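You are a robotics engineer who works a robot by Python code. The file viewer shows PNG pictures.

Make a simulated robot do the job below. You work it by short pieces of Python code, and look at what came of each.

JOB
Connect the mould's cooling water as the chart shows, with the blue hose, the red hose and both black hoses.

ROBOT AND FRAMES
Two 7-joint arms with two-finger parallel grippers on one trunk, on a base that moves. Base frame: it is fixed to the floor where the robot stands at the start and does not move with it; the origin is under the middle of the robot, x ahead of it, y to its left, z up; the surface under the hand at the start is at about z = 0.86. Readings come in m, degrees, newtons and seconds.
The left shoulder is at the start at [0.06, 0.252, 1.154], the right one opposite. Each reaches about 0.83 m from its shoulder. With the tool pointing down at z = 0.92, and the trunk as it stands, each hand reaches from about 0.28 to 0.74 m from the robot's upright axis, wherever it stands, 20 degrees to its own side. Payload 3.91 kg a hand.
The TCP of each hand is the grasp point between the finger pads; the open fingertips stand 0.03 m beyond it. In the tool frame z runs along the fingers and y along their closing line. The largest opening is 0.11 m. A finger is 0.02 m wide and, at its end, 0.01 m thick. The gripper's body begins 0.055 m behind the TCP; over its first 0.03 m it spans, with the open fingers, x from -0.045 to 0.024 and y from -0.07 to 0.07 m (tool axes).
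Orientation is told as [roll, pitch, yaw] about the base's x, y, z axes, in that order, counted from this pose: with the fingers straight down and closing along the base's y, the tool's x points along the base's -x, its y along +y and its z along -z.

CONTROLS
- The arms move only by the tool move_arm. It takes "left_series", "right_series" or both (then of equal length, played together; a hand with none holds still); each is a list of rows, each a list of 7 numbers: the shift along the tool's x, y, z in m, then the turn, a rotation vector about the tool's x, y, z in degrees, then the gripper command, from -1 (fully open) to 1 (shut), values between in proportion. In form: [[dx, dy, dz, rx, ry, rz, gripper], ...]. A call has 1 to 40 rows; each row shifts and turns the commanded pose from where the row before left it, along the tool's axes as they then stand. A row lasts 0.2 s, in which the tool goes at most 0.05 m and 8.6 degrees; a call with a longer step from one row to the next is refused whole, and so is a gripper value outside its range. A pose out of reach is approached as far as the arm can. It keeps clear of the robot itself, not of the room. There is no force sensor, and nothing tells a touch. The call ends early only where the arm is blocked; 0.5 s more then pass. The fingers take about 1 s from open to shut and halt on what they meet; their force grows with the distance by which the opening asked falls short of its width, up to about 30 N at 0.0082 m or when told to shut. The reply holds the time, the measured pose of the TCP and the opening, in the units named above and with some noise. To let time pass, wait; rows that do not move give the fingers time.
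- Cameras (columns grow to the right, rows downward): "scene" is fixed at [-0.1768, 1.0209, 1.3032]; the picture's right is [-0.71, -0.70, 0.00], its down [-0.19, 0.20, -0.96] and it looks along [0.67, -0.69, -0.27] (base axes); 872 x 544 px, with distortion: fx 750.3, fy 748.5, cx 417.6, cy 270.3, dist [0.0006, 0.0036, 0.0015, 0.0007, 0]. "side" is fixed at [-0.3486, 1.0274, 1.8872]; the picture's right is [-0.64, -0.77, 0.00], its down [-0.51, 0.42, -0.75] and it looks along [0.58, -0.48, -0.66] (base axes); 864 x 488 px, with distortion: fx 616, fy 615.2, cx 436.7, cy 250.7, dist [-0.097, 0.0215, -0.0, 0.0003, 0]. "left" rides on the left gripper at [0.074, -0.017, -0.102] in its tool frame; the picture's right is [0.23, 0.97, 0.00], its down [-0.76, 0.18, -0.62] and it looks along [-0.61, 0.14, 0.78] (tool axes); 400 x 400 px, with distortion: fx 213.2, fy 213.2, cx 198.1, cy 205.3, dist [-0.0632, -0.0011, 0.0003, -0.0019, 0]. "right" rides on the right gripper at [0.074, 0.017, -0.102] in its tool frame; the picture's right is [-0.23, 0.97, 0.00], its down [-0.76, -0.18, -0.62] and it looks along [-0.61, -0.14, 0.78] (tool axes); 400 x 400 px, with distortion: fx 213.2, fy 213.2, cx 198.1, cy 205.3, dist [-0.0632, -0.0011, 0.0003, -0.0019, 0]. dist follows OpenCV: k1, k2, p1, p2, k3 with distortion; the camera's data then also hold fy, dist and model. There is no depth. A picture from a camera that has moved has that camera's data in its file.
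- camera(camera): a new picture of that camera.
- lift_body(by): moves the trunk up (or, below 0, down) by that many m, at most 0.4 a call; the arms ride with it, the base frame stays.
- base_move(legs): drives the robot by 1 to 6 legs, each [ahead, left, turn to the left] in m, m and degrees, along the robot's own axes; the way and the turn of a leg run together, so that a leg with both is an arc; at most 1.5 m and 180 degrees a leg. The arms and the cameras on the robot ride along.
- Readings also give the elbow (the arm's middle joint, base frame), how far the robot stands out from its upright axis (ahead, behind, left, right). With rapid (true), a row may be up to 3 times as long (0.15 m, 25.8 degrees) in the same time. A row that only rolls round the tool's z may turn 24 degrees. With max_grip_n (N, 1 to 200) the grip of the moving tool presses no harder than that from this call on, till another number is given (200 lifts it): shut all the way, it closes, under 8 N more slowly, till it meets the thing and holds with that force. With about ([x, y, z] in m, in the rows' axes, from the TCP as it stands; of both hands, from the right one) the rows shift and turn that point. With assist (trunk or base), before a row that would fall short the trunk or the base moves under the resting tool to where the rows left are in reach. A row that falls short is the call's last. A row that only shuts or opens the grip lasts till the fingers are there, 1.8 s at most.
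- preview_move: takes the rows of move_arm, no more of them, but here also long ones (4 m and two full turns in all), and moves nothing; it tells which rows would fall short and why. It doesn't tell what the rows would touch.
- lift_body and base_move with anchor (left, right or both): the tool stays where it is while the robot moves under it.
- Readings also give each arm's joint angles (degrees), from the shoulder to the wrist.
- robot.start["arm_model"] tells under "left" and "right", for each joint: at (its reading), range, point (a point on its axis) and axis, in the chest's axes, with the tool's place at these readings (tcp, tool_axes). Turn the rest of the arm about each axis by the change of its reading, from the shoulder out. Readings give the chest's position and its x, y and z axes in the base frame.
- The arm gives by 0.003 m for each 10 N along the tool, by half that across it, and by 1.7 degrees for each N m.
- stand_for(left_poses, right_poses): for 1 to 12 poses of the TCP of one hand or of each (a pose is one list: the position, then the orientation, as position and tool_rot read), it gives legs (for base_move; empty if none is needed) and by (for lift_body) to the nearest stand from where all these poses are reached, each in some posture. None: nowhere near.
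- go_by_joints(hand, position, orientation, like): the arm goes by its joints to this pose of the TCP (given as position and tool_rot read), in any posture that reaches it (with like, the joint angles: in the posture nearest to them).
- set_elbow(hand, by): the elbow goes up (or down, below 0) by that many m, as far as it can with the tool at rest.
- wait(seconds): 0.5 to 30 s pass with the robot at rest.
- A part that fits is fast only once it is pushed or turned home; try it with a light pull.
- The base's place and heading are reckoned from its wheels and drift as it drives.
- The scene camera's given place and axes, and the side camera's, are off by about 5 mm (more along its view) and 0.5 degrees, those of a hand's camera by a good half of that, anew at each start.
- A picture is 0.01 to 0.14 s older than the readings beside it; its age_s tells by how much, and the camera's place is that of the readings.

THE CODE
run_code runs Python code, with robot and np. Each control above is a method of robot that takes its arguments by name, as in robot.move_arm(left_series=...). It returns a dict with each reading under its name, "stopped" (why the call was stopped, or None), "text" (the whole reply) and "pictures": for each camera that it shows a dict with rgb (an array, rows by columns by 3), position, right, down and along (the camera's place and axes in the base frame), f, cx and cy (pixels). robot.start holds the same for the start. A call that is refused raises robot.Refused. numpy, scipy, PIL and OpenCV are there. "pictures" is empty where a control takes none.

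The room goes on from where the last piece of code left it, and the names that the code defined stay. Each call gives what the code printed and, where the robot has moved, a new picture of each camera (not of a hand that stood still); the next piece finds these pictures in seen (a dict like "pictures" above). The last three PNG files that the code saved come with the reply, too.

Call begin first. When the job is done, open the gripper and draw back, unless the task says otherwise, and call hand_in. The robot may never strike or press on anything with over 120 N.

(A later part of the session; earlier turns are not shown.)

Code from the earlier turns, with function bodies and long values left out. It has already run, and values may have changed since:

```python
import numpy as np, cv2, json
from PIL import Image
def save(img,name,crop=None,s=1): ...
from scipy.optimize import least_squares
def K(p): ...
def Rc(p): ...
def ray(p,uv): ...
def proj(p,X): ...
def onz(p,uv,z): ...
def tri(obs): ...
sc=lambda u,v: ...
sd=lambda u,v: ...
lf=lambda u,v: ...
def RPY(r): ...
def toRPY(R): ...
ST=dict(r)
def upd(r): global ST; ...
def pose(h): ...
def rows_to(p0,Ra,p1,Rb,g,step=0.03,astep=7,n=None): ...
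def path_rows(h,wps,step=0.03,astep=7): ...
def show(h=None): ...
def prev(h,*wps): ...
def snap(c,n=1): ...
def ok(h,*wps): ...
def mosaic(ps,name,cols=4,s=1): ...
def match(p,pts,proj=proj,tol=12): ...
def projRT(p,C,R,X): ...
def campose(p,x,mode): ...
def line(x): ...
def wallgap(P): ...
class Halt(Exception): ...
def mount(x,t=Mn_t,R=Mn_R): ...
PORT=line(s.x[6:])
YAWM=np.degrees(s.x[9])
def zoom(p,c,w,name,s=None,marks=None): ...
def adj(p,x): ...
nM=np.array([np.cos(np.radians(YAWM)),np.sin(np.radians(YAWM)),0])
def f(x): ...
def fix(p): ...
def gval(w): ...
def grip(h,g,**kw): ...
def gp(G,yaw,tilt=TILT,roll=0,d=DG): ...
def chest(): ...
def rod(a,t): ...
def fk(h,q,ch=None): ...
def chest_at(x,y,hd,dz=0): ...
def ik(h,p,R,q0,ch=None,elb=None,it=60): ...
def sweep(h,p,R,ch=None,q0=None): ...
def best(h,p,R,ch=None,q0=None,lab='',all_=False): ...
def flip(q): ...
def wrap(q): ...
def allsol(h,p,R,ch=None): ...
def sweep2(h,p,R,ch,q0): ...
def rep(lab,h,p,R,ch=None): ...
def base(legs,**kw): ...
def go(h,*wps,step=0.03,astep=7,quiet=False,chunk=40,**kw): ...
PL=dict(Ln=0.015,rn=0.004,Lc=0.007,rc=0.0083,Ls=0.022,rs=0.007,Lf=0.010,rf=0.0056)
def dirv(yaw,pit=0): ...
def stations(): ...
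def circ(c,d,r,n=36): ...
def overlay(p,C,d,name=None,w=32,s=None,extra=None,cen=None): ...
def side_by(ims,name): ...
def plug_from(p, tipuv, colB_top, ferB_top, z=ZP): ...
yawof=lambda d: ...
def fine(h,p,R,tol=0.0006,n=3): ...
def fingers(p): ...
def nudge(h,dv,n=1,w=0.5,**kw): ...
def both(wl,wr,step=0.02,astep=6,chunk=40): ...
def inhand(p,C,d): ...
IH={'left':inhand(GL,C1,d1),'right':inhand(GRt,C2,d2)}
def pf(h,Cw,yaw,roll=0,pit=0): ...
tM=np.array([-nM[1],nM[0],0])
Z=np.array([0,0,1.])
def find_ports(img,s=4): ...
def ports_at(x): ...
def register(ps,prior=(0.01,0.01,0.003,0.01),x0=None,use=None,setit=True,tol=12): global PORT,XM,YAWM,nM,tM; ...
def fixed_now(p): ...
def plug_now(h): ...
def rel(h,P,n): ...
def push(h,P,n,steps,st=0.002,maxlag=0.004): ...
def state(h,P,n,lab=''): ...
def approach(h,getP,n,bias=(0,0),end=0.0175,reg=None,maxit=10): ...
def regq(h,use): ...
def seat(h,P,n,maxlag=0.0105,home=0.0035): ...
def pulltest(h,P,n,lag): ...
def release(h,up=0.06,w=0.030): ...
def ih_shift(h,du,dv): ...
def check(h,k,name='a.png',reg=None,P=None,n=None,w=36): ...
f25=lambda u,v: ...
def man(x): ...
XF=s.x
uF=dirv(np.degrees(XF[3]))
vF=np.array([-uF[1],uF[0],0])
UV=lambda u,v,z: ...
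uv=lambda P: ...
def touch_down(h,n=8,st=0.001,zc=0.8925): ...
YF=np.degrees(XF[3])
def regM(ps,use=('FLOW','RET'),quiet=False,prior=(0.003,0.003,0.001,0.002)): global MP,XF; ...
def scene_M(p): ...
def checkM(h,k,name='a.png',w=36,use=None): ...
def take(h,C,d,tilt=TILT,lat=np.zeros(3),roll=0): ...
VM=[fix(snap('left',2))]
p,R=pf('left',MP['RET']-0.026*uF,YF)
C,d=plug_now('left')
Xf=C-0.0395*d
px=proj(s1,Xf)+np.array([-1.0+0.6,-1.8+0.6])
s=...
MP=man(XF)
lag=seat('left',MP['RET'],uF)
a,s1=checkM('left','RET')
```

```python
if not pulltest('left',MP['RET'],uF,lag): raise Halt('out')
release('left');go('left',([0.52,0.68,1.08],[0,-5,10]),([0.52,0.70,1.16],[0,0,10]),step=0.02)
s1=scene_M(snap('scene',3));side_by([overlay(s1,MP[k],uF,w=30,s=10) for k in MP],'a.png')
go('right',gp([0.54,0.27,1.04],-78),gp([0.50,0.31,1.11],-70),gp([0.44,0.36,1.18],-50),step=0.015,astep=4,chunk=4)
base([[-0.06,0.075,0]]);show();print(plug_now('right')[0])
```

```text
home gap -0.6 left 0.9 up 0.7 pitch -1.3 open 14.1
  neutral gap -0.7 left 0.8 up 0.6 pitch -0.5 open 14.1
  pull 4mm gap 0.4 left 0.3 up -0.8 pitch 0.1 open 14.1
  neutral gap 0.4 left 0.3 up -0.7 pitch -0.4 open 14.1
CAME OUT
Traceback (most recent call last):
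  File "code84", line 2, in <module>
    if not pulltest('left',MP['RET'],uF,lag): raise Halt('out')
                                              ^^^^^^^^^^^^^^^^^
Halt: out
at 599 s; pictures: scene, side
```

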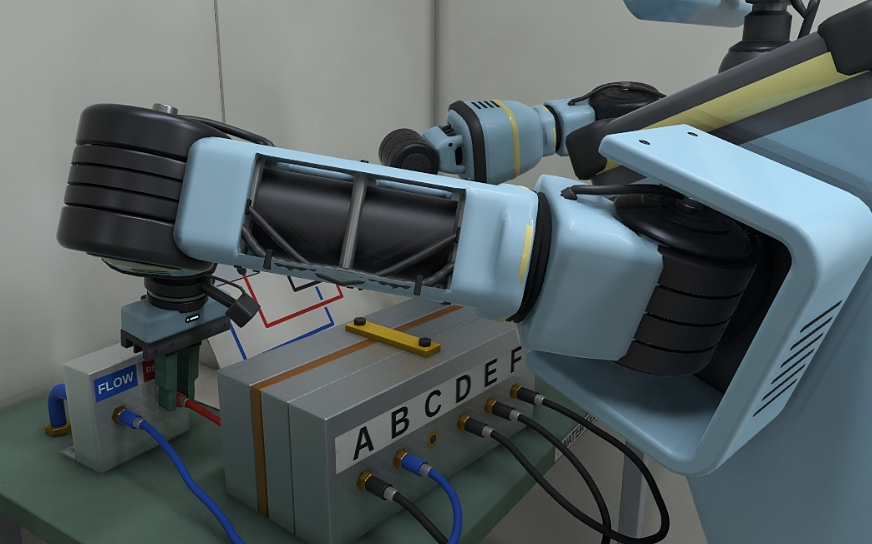

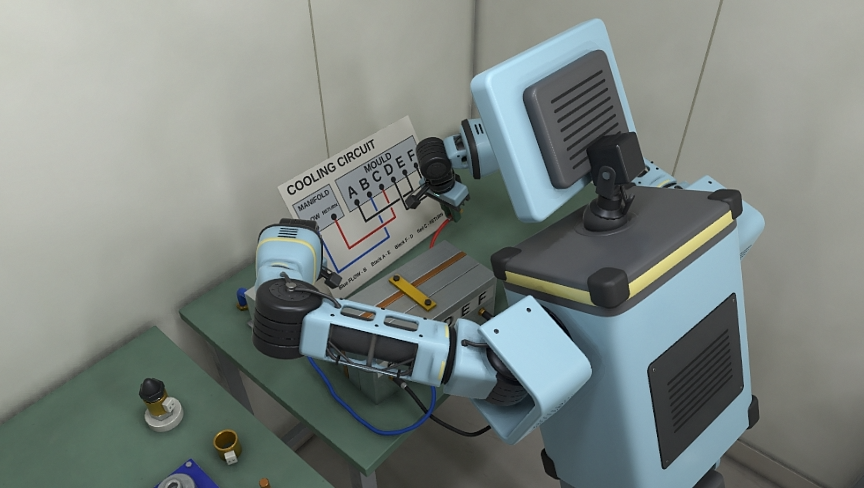

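```python
def look(): return snap('left',3),snap('scene',3)
A0=(a,s1);A1=look()
nudge('left',0.007*uF,n=3);state('left',MP['RET'],uF,'push');A2=look()
nudge('left',-0.007*uF,n=2);nudge('left',-0.004*uF,n=2);state('left',MP['RET'],uF,'pull');A3=look()
nudge('left',0.004*uF,n=2);state('left',MP['RET'],uF,'neutral')
top=np.hstack([zoom(x[0],(195,200),20,None,10) for x in (A0,A1,A2,A3)]);bot=np.hstack([zoom(x[1],(178,400),20,None,10) for x in (A0,A1,A2,A3)])
Image.fromarray(np.vstack([top,bot])).save('a.png')
```

```text
push gap 0.0 left 1.6 up -0.1 pitch -1.0 open 14.1
  pull gap 0.2 left 0.5 up 0.2 pitch -0.0 open 14.1
  neutral gap 0.3 left 0.5 up 0.2 pitch -0.4 open 14.1
at 603 s; pictures: scene, side, a.png
```

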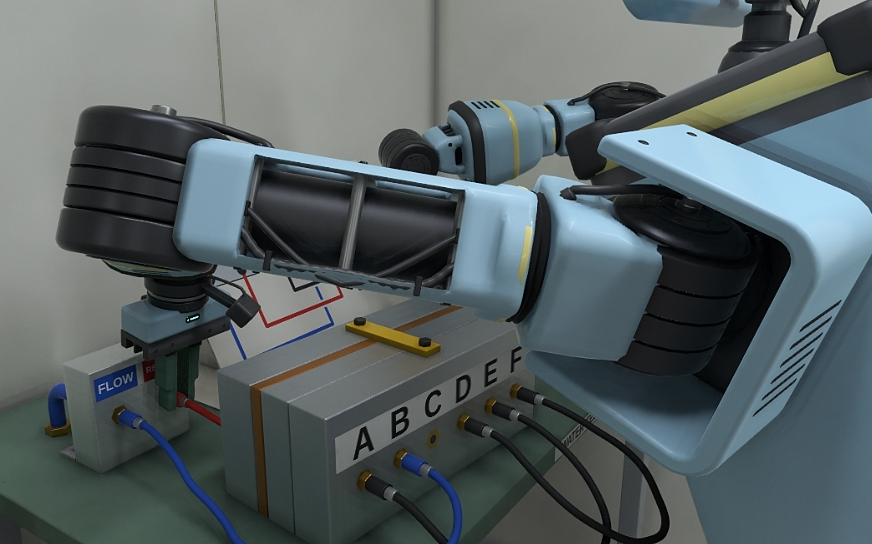

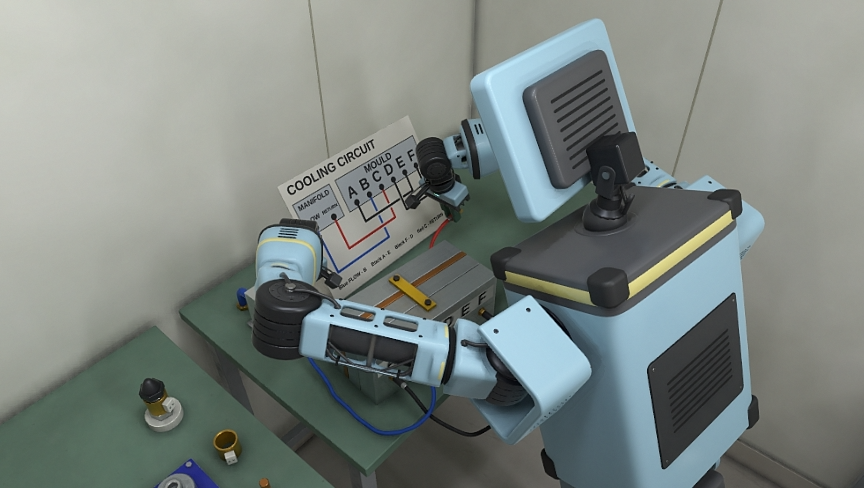

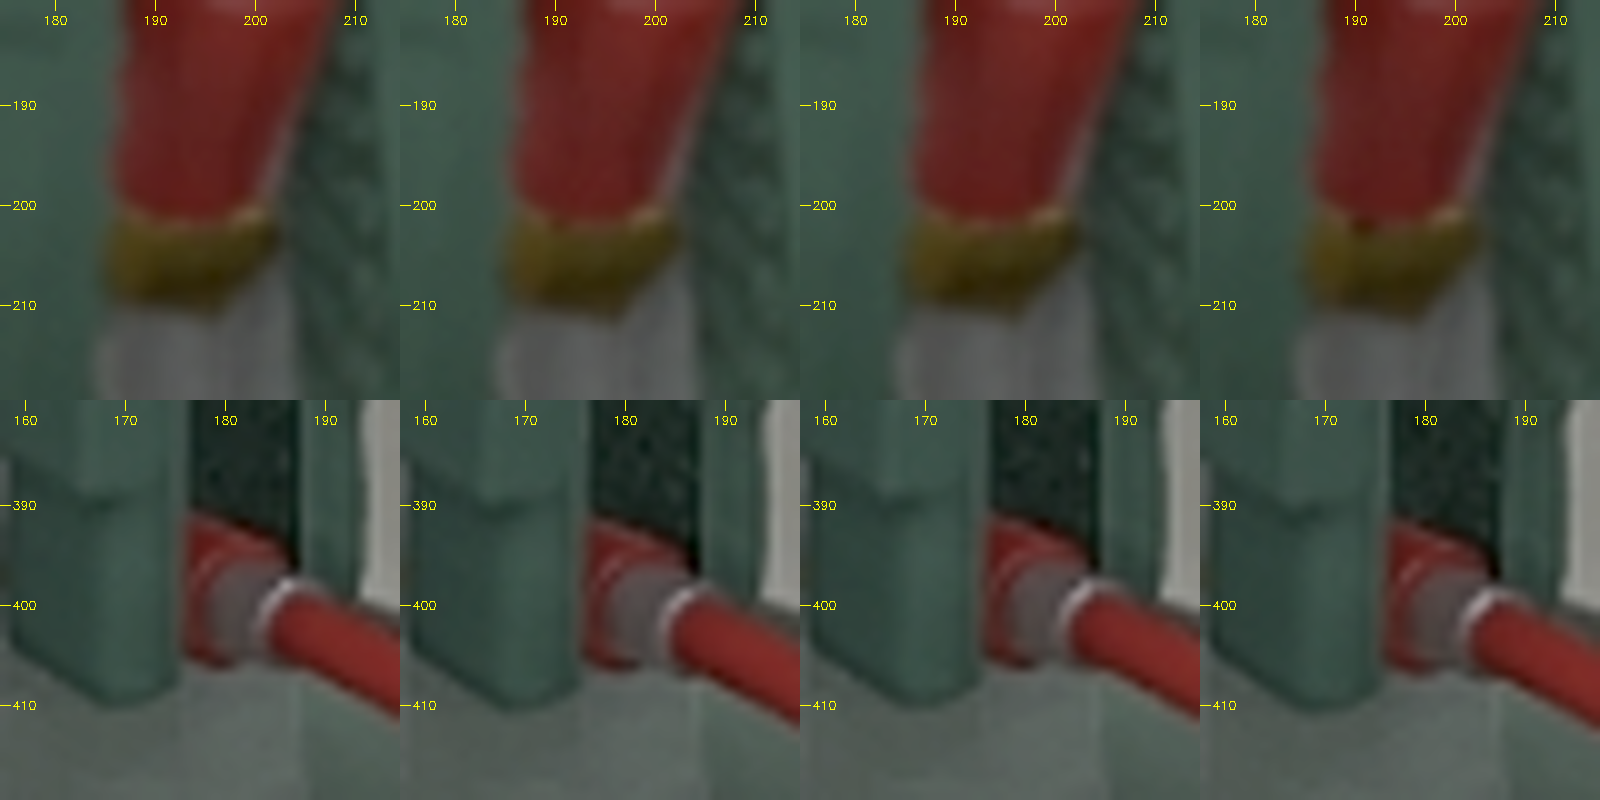

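```python
release('left');go('left',([0.52,0.68,1.08],[0,-5,10]),([0.52,0.70,1.16],[0,0,10]),step=0.02)
s1=scene_M(snap('scene',3));side_by([overlay(s1,MP[k],uF,w=30,s=10) for k in MP],'a.png')
go('right',gp([0.54,0.27,1.04],-78),gp([0.50,0.31,1.11],-70),gp([0.44,0.36,1.18],-50),step=0.015,astep=4,chunk=4)
base([[-0.06,0.075,0]]);show();print(plug_now('right')[0])
```

```text
left opening 0.0303
left [0.5468, 0.6632, 1.0037] [-0.2, -9.5, 10.2] open 0.0303 q [136.8, 49.2, -118.6, 91.2, -82.5, 72.4, -131.6] elb [0.2544, 0.8139, 1.243]
left [0.5198, 0.6997, 1.1582] [-0.1, 0.0, 10.0] open 0.0303 q [151.5, 47.6, -113.1, 77.4, -68.0, 99.7, -143.7] elb [0.2388, 0.8083, 1.2848]
right [0.4356, 0.3675, 1.2024] [0.0, -20.0, -50.4] open 0.0145 q [151.9, -2.9, -95.3, 75.4, 111.0, -104.9, 125.8] elb [0.3081, 0.1227, 1.3472]
base [-0.0822, 0.4, 0.4] chest [-0.0402, 0.4006, 1.162] out [0.596, 0.284, 0.553, 0.31]
left [0.4615, 0.7743, 1.1588] [-0.1, 0.0, 10.0] open 0.0303 q [151.3, 47.6, -113.2, 77.4, -68.0, 99.5, -143.7] elb [0.1794, 0.885, 1.2857]
right [0.3753, 0.4415, 1.2046] [0.2, -20.2, -50.2] open 0.0145 q [151.9, -2.9, -95.2, 75.5, 110.9, -105.0, 125.6] elb [0.2448, 0.1972, 1.3497]
[0.3932 0.4198 1.1796]
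at 618 s; pictures: scene, right, left, side, a.png
```

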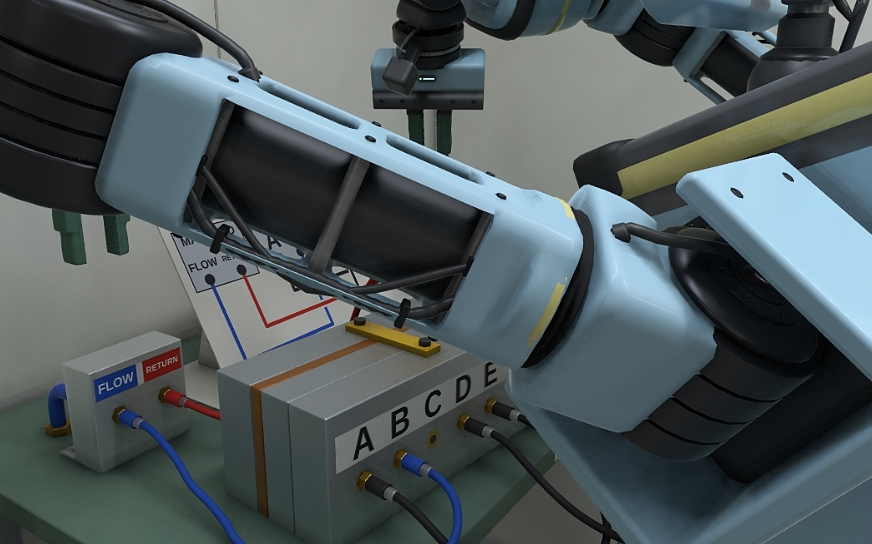

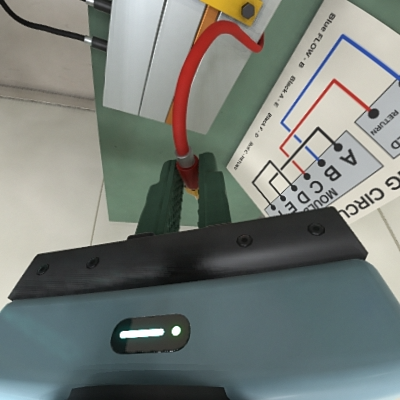

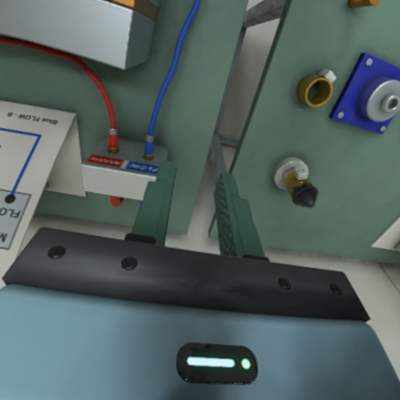

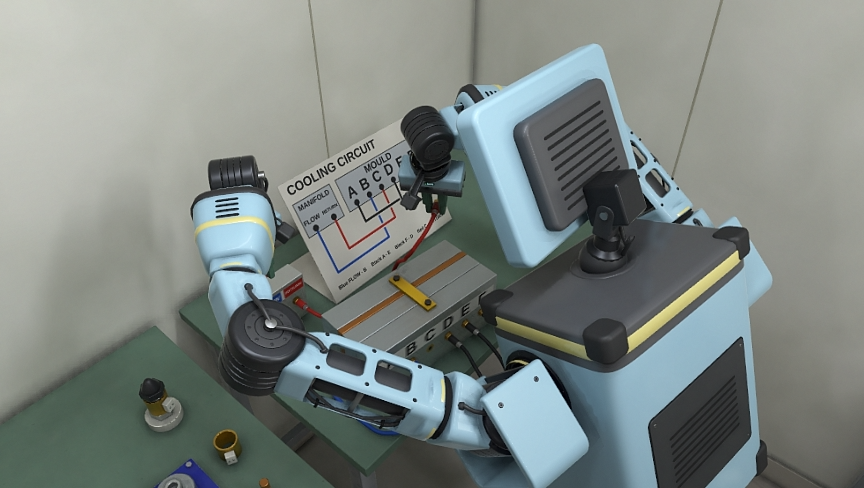

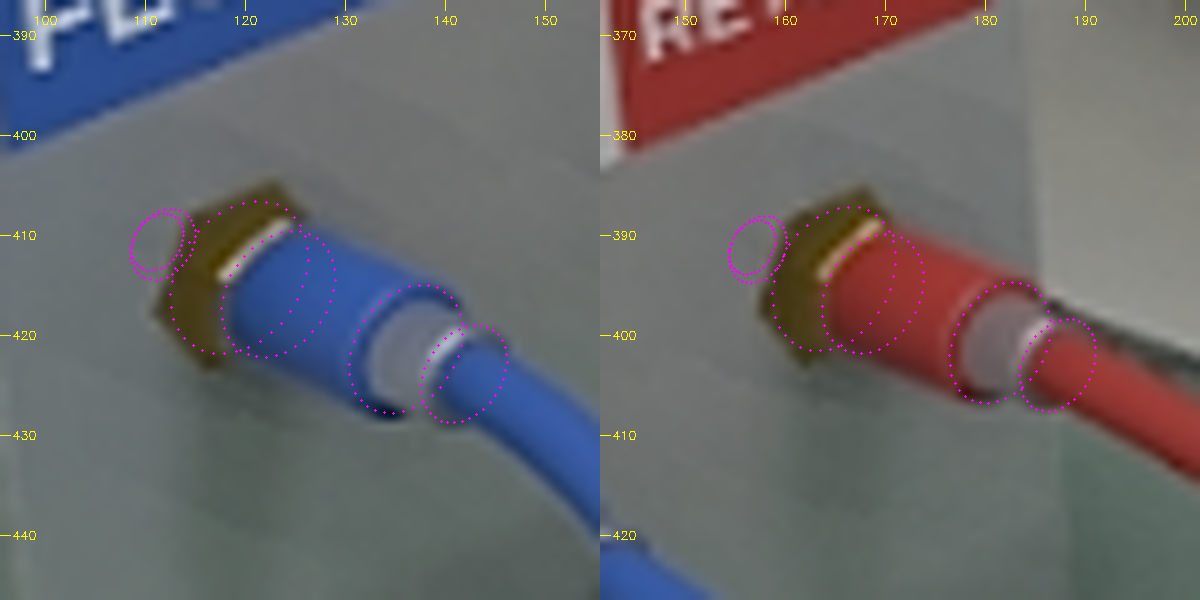

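```python
go('left',([0.47,0.72,1.16],[0,0,10]))
base([[0.0,0.10,0]]);print(plug_now('right')[0])
ims=[cv2.resize(snap('side')['rgb'][150:420,230:530],(444,400)),snap('right')['rgb']]
base([[-0.06,0.02,0]]);print(plug_now('right')[0])
ims+=[cv2.resize(snap('side')['rgb'][150:420,230:530],(444,400)),snap('right')['rgb']]
side_by(ims,'a.png');show()
```

```text
left [0.4671, 0.719, 1.1602] [-0.1, 0.0, 10.0] open 0.0303 q [149.6, 42.4, -110.9, 78.2, -66.4, 98.3, -137.5] elb [0.1973, 0.8586, 1.2946]
base [-0.0835, 0.4985, 0.4] chest [-0.042, 0.5038, 1.162] out [0.604, 0.285, 0.532, 0.309]
[0.3928 0.5216 1.1772]
base [-0.1473, 0.5205, 0.2] chest [-0.1017, 0.5218, 1.1624] out [0.605, 0.284, 0.531, 0.31]
[0.3308 0.54   1.1786]
left [0.4064, 0.8388, 1.1595] [-0.1, 0.0, 10.0] open 0.0303 q [149.6, 42.4, -110.9, 78.2, -66.4, 98.3, -137.5] elb [0.1368, 0.9793, 1.2916]
right [0.313, 0.5617, 1.2037] [0.0, -20.1, -50.1] open 0.0145 q [151.9, -2.9, -95.2, 75.5, 110.9, -105.0, 125.6] elb [0.1846, 0.3169, 1.3496]
at 623 s; pictures: scene, right, left, side, a.png
```

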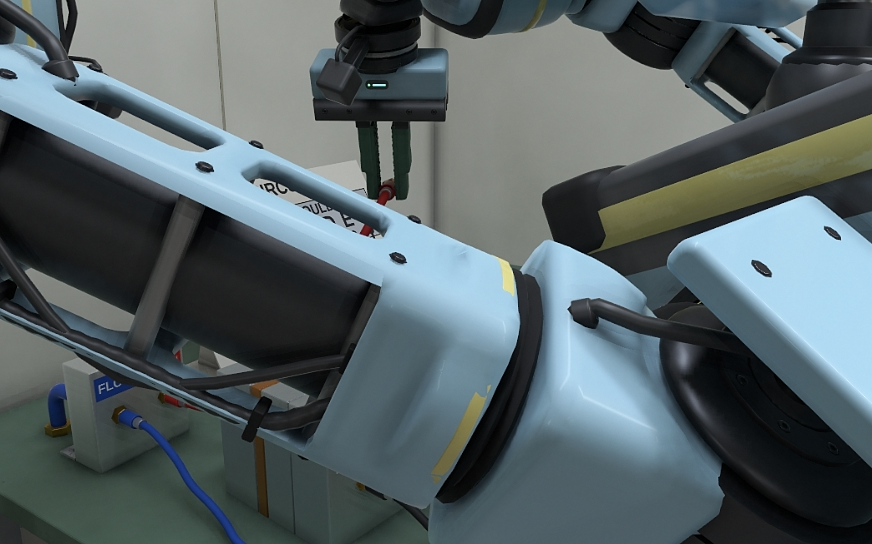

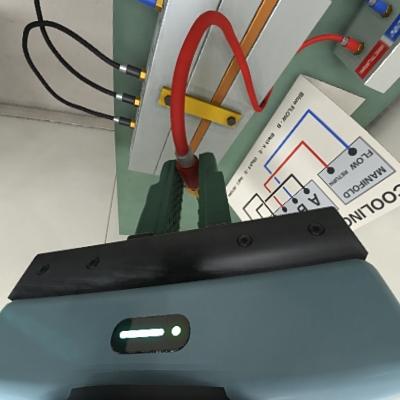

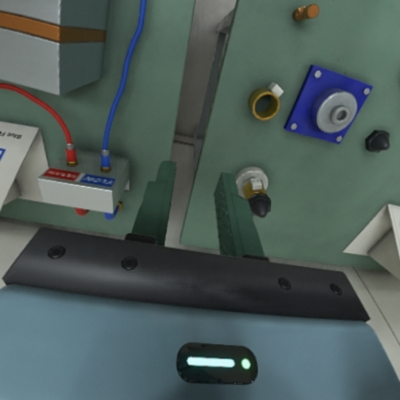

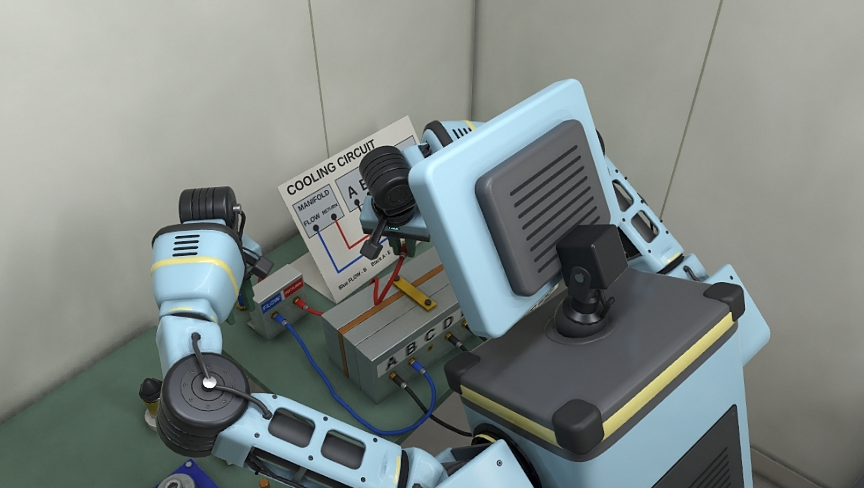

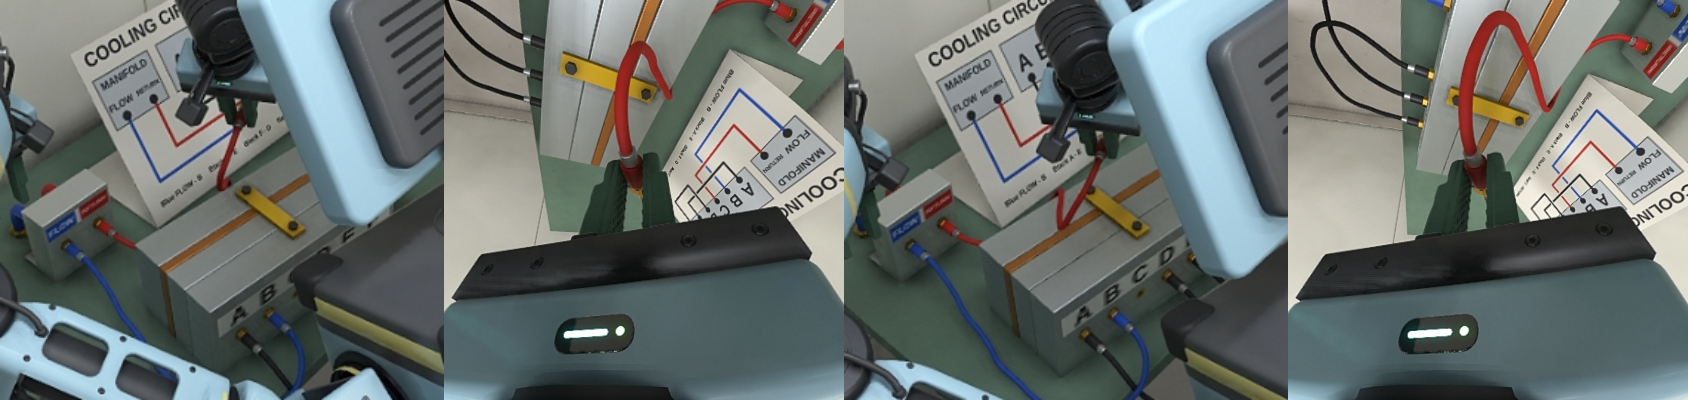

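```python
go('left',([0.42,0.79,1.16],[0,0,10]))
ims=[]
for leg in [[-0.05,0.04,0],[-0.035,0.045,0]]:
    base([leg]);print(plug_now('right')[0])
    ims+=[cv2.resize(snap('side')['rgb'][150:420,230:530],(444,400)),snap('right')['rgb']]
side_by(ims,'a.png');show()
b=fix(snap('right',3));overlay(b,*plug_now('right'),'b.png',w=40);
```

```text
left [0.419, 0.7914, 1.1599] [-0.1, 0.0, 10.0] open 0.0303 q [147.6, 36.0, -108.9, 75.3, -65.4, 97.6, -133.8] elb [0.1566, 0.9494, 1.2952]
base [-0.1955, 0.5601, 0.3] chest [-0.1522, 0.5599, 1.1612] out [0.619, 0.284, 0.501, 0.31]
[0.2824 0.5793 1.1772]
base [-0.2263, 0.604, 0.5] chest [-0.1879, 0.6039, 1.1615] out [0.618, 0.284, 0.501, 0.31]
[0.2464 0.6236 1.1773]
left [0.3357, 0.8749, 1.1605] [-0.1, 0.0, 10.0] open 0.0303 q [147.5, 36.0, -109.0, 75.2, -65.4, 97.6, -133.9] elb [0.0754, 1.0322, 1.3001]
right [0.2286, 0.6452, 1.2024] [0.1, -20.1, -50.1] open 0.0145 q [151.9, -2.9, -95.2, 75.5, 110.9, -105.0, 125.6] elb [0.1019, 0.3995, 1.3451]
at 628 s; pictures: scene, right, left, side, a.png, b.png
```

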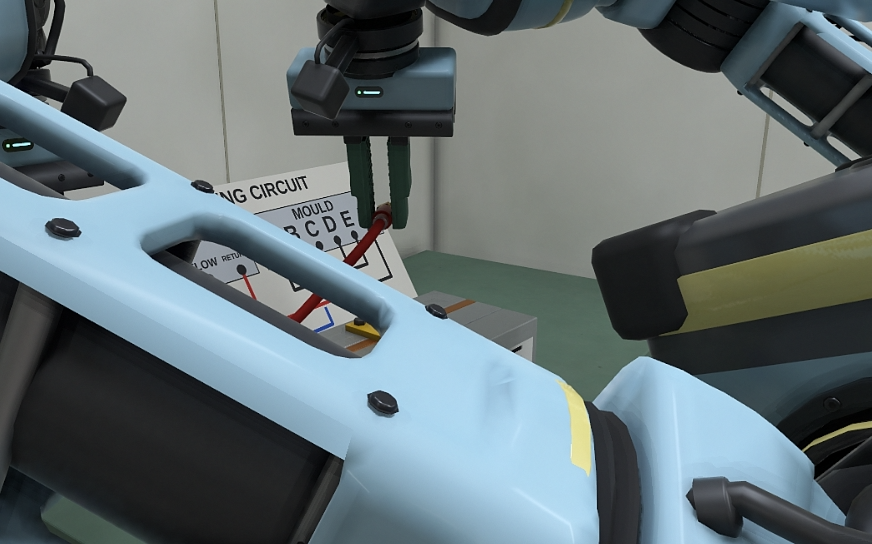

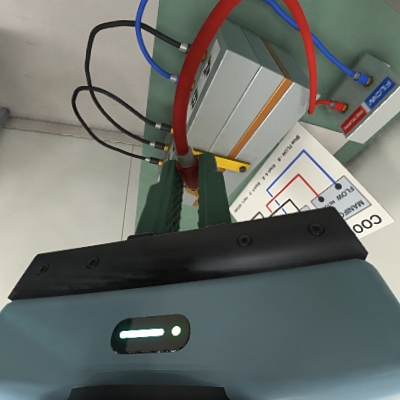

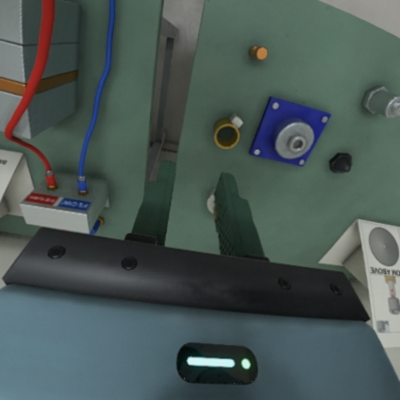

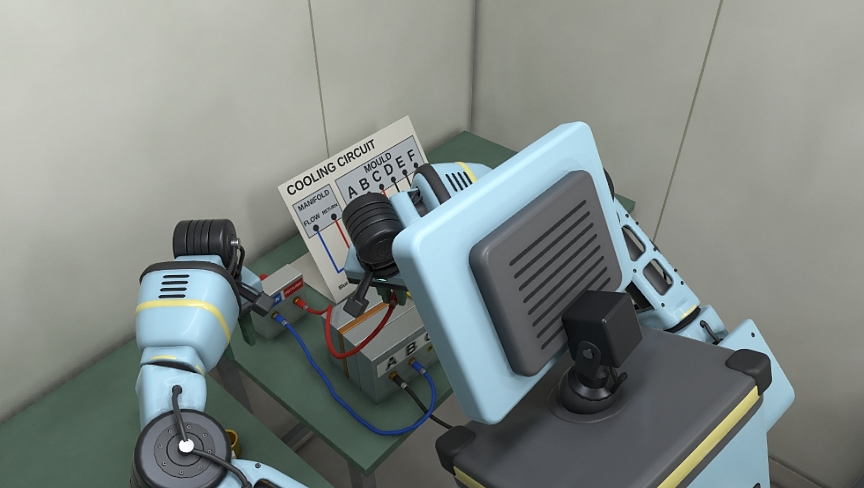

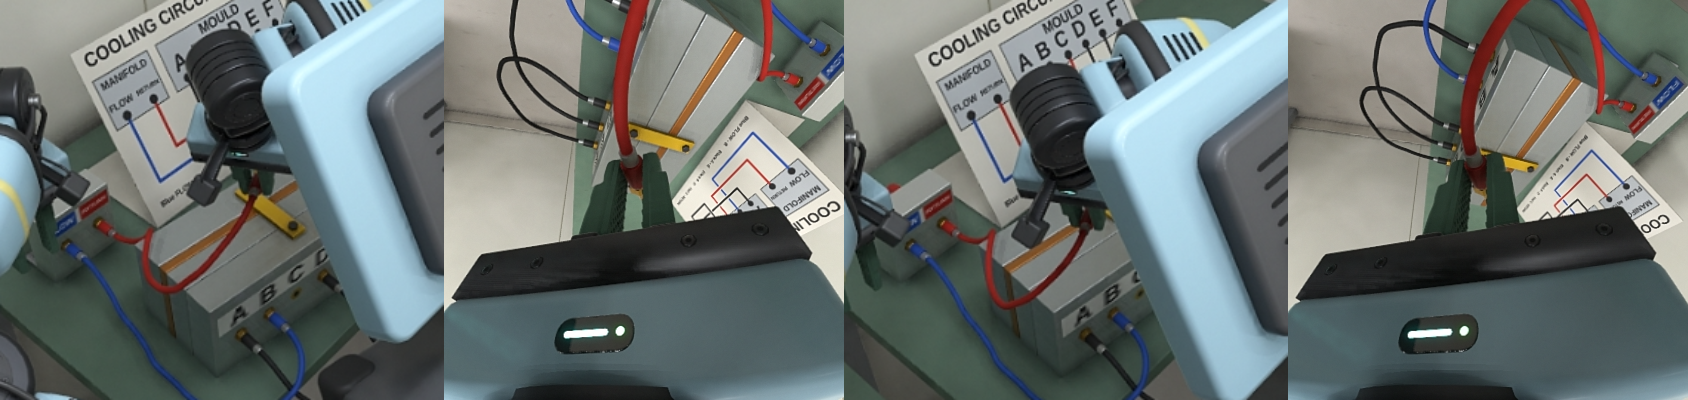

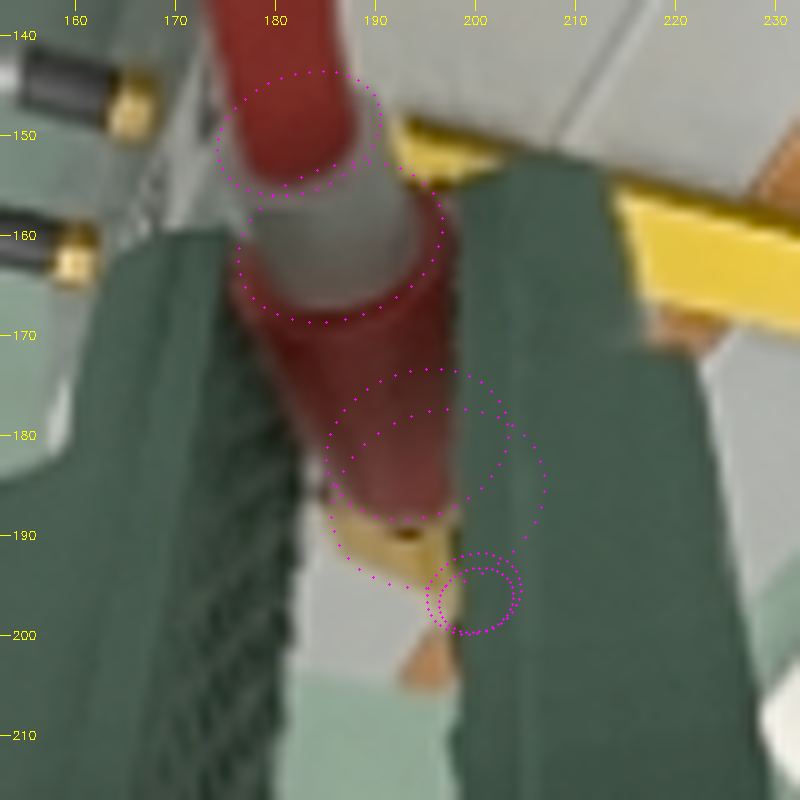

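```python
ims=[]
base([[-0.025,0.035,0]]);print(plug_now('right')[0])
ims+=[cv2.resize(snap('side')['rgb'][150:420,230:530],(444,400)),snap('left')['rgb']]
for x in [gp([0.195,0.69,1.12],-48),gp([0.185,0.70,1.06],-45)]:
    if ok('right',x): go('right',x,step=0.012,astep=4,chunk=3)
    else: prev('right',x)
ims+=[cv2.resize(snap('side')['rgb'][150:420,230:530],(444,400)),snap('left')['rgb']]
side_by(ims,'a.png')
```

```text
base [-0.2519, 0.6409, 0.1] chest [-0.213, 0.6395, 1.1617] out [0.618, 0.284, 0.501, 0.31]
[0.2203 0.659  1.1781]
right [0.1896, 0.6979, 1.1453] [0.0, -20.0, -48.1] open 0.0145 q [147.3, -3.8, -96.5, 82.5, 108.0, -99.8, 131.1] elb [0.0868, 0.4438, 1.3222]
right [0.1798, 0.706, 1.0827] [0.0, -20.1, -45.2] open 0.0145 q [143.3, -4.8, -99.9, 88.7, 104.3, -93.8, 134.8] elb [0.1029, 0.4477, 1.3034]
at 635 s; pictures: scene, right, left, side, a.png
```

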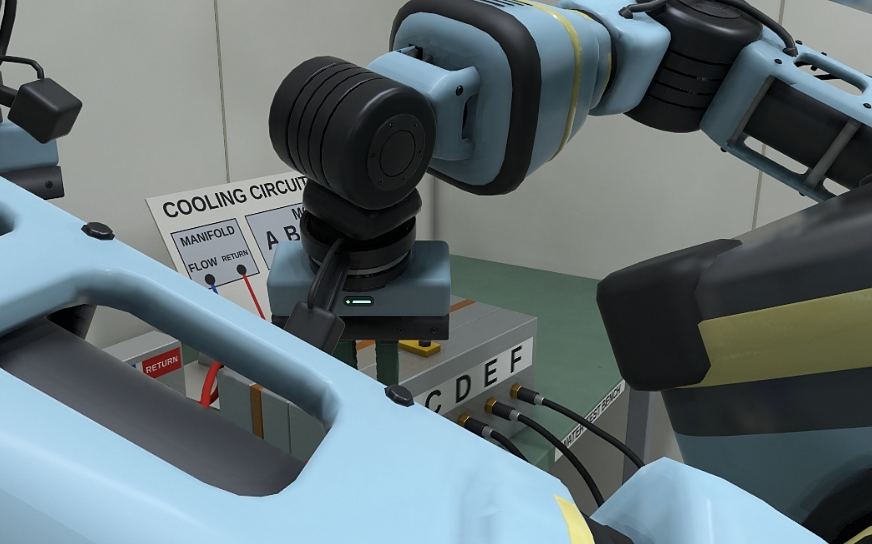

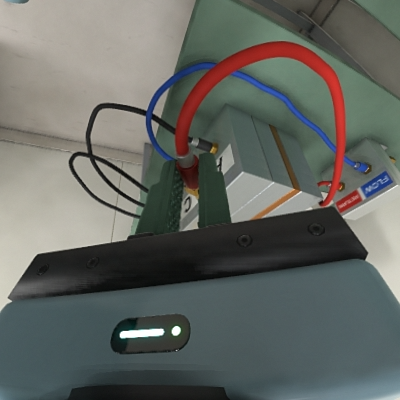

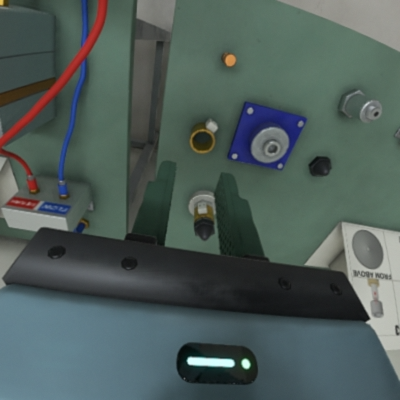

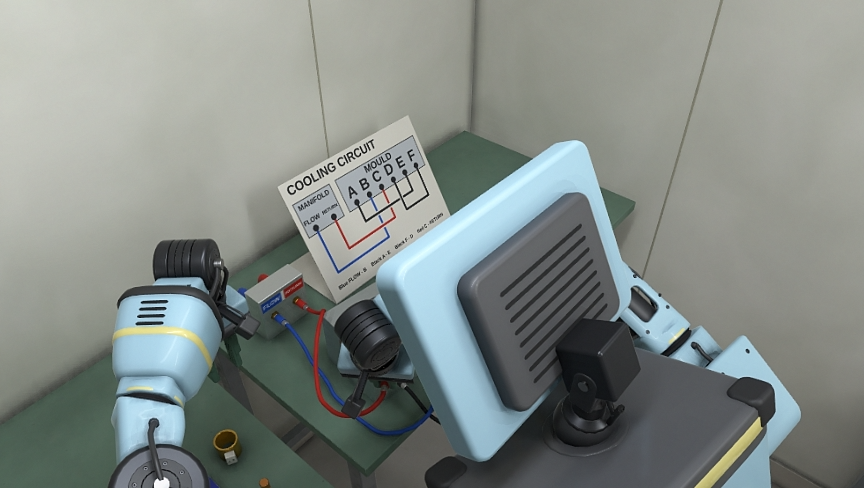

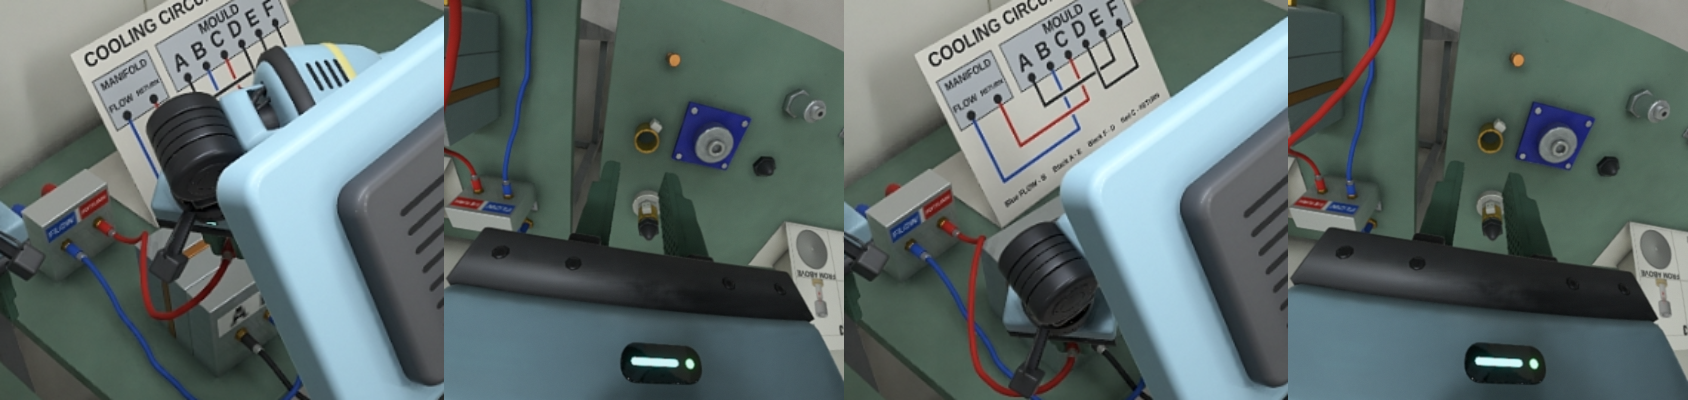

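```python
ims=[]
x=([0.38,0.84,1.16],[0,0,10])
if ok('left',x): go('left',x)
for x in [gp([0.17,0.71,1.00],-40)]:
    if ok('right',x): go('right',x,step=0.012,astep=4,chunk=3)
    else: prev('right',x)
ims+=[cv2.resize(snap('side')['rgb'][150:420,230:530],(444,400)),snap('left')['rgb']]
base([[-0.04,0.0,0]]);print(plug_now('right')[0])
ims+=[cv2.resize(snap('side')['rgb'][150:420,230:530],(444,400)),snap('left')['rgb']]
side_by(ims,'a.png')
```

```text
left [0.3798, 0.8406, 1.1606] [-0.1, 0.0, 10.0] open 0.0303 q [140.8, 16.4, -107.0, 47.2, -65.8, 99.9, -141.2] elb [0.1032, 0.9604, 1.2882]
right [0.1625, 0.7148, 1.0255] [0.0, -20.0, -39.9] open 0.0145 q [138.8, -6.5, -103.4, 93.9, 99.3, -87.9, 136.8] elb [0.1085, 0.4558, 1.2769]
base [-0.2922, 0.6389, 0.2] chest [-0.2521, 0.6397, 1.1633] out [0.687, 0.283, 0.394, 0.313]
[0.146  0.6953 0.9995]
at 640 s; pictures: scene, right, left, side, a.png
```

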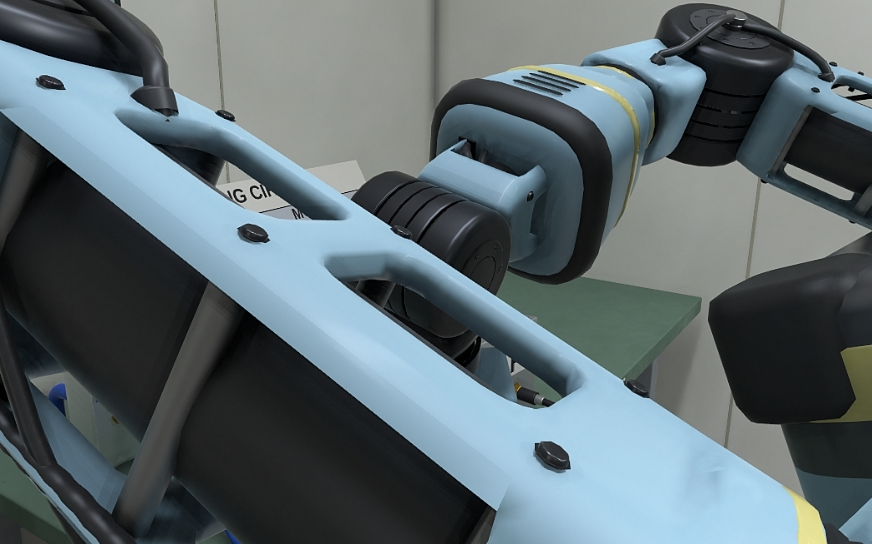

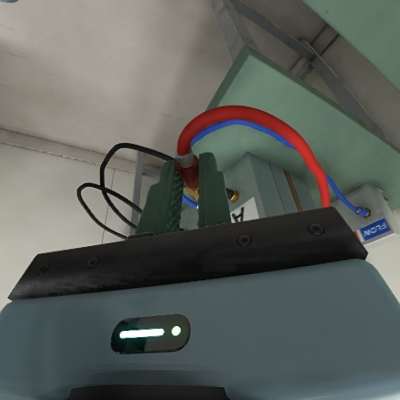

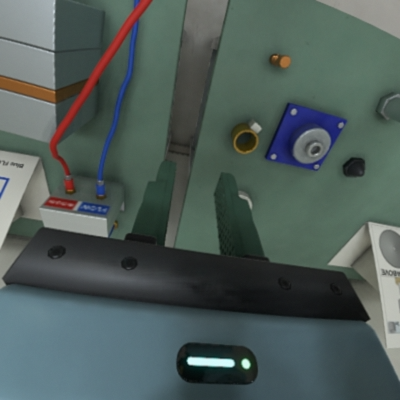

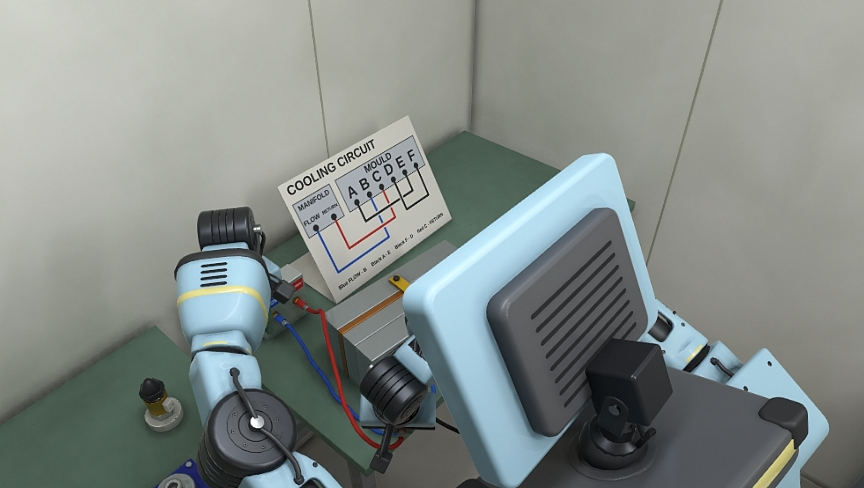

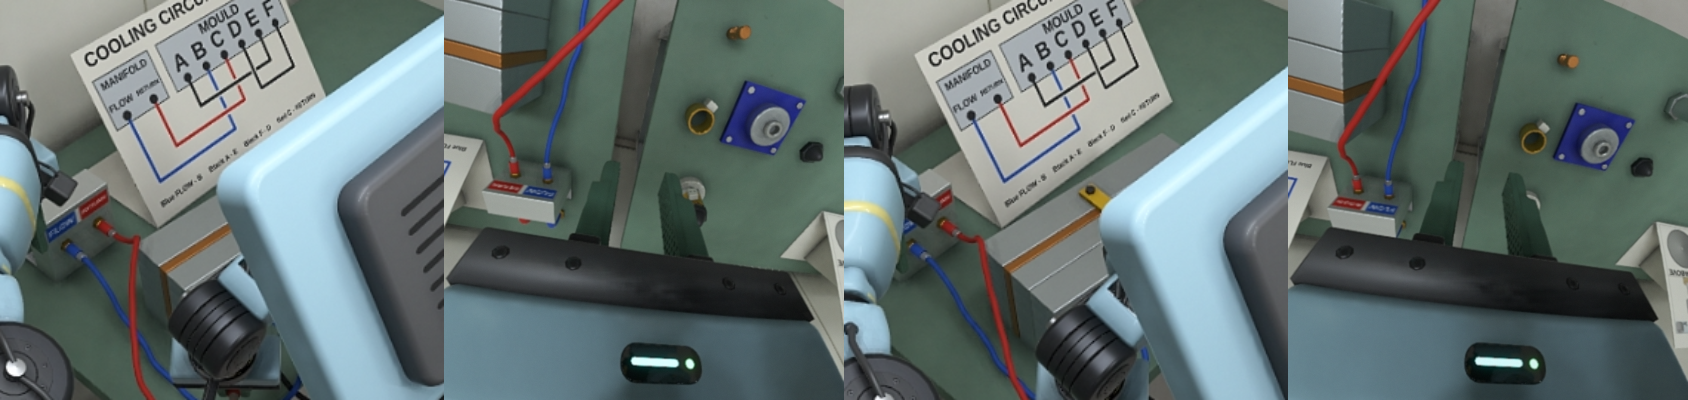

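```python
show()
print(PORT, YAWM, nM, tM, IH)
s=robot.camera(camera='scene'); d=robot.camera(camera='side'); r=robot.camera(camera='right')
from PIL import Image
Image.fromarray(s['pictures']['scene']['rgb']).save('a.png')
Image.fromarray(d['pictures']['side']['rgb']).save('b.png')
Image.fromarray(r['pictures']['right']['rgb']).save('c.png')
```

```text
left [0.3414, 0.8405, 1.1595] [-0.1, 0.0, 10.0] open 0.0303 q [140.4, 16.3, -107.1, 47.2, -65.9, 99.6, -141.2] elb [0.0642, 0.9631, 1.2851]
right [0.1247, 0.7135, 1.0246] [-0.1, -20.0, -39.9] open 0.0145 q [138.8, -6.5, -103.4, 94.0, 99.3, -87.9, 136.8] elb [0.0681, 0.4565, 1.2799]
{'A': array([0.2827, 0.6237, 0.9188]), 'B': array([0.2861, 0.574 , 0.9188]), 'C': array([0.2895, 0.5242, 0.9188]), 'D': array([0.2928, 0.4745, 0.9188]), 'E': array([0.2962, 0.4247, 0.9188]), 'F': array([0.2995, 0.3749, 0.9188])} 3.859823337719875 [0.9977 0.0673 0.    ] [-0.0673  0.9977  0.    ] {'left': (array([-0.0193,  0.0003,  0.0281]), array([-0.9854,  0.    ,  0.1705])), 'right': (array([-0.0177, -0.0003,  0.0332]), array([-0.9403,  0.    ,  0.3404]))}
at 640 s; pictures: a.png, b.png, c.png
```

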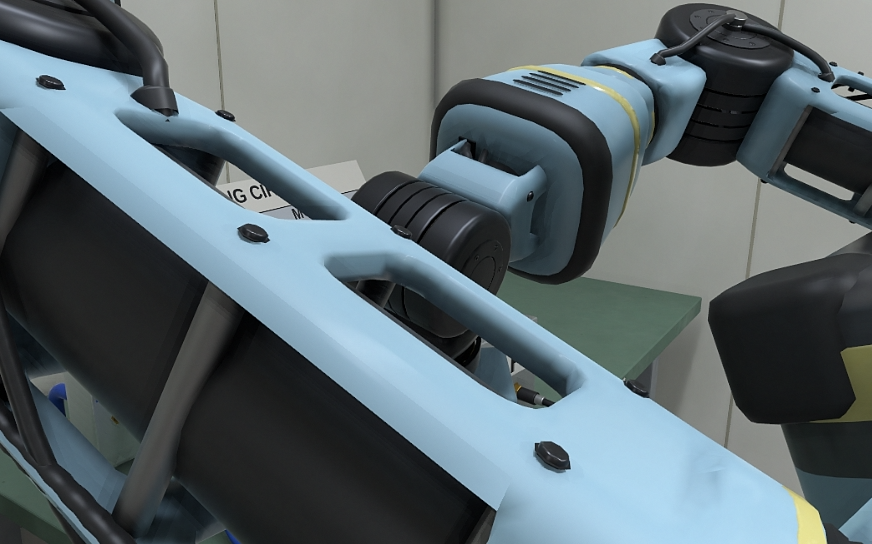

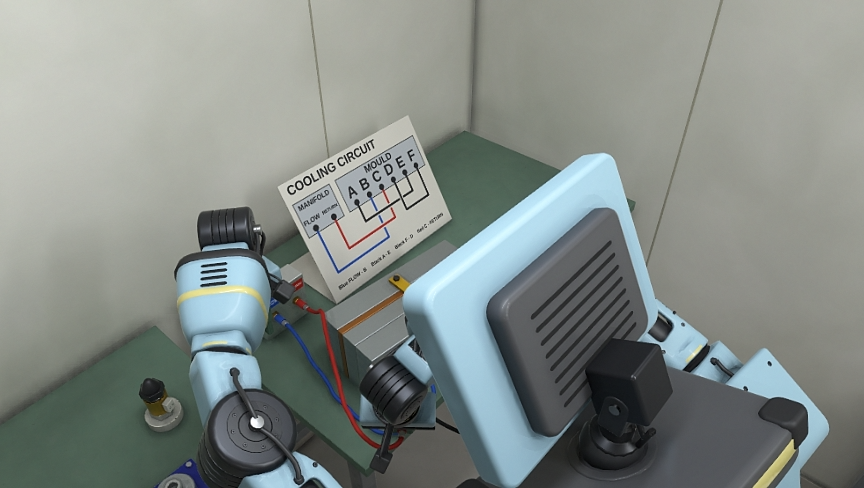

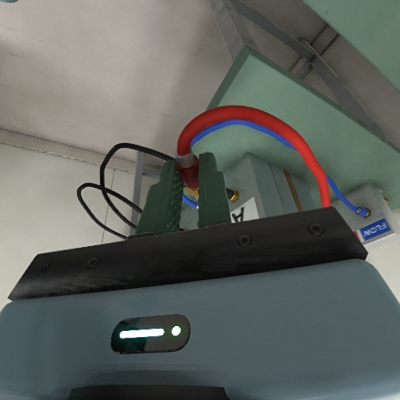

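```python
sd=snap('side',3); l=snap('left',3)
Image.fromarray(zoom(sd,(345,370),115,None,4)).save('a.png')
Image.fromarray(cv2.resize(l['rgb'],None,fx=2.5,fy=2.5,interpolation=cv2.INTER_CUBIC)).save('b.png')
print(PL, MP, uF)
print(ST['robot x, y, heading'],ST['chest position'])
```

```text
{'Ln': 0.015, 'rn': 0.004, 'Lc': 0.007, 'rc': 0.0085, 'Ls': 0.0225, 'rs': 0.007, 'Lf': 0.01, 'rf': 0.0053} {'FLOW': array([0.5702, 0.7281, 0.9193]), 'RET': array([0.5809, 0.6692, 0.9193])} [0.9839 0.1787 0.    ]
[-0.2922, 0.6389, 0.2] [-0.2521, 0.6397, 1.1633]
at 640 s; pictures: a.png, b.png
```

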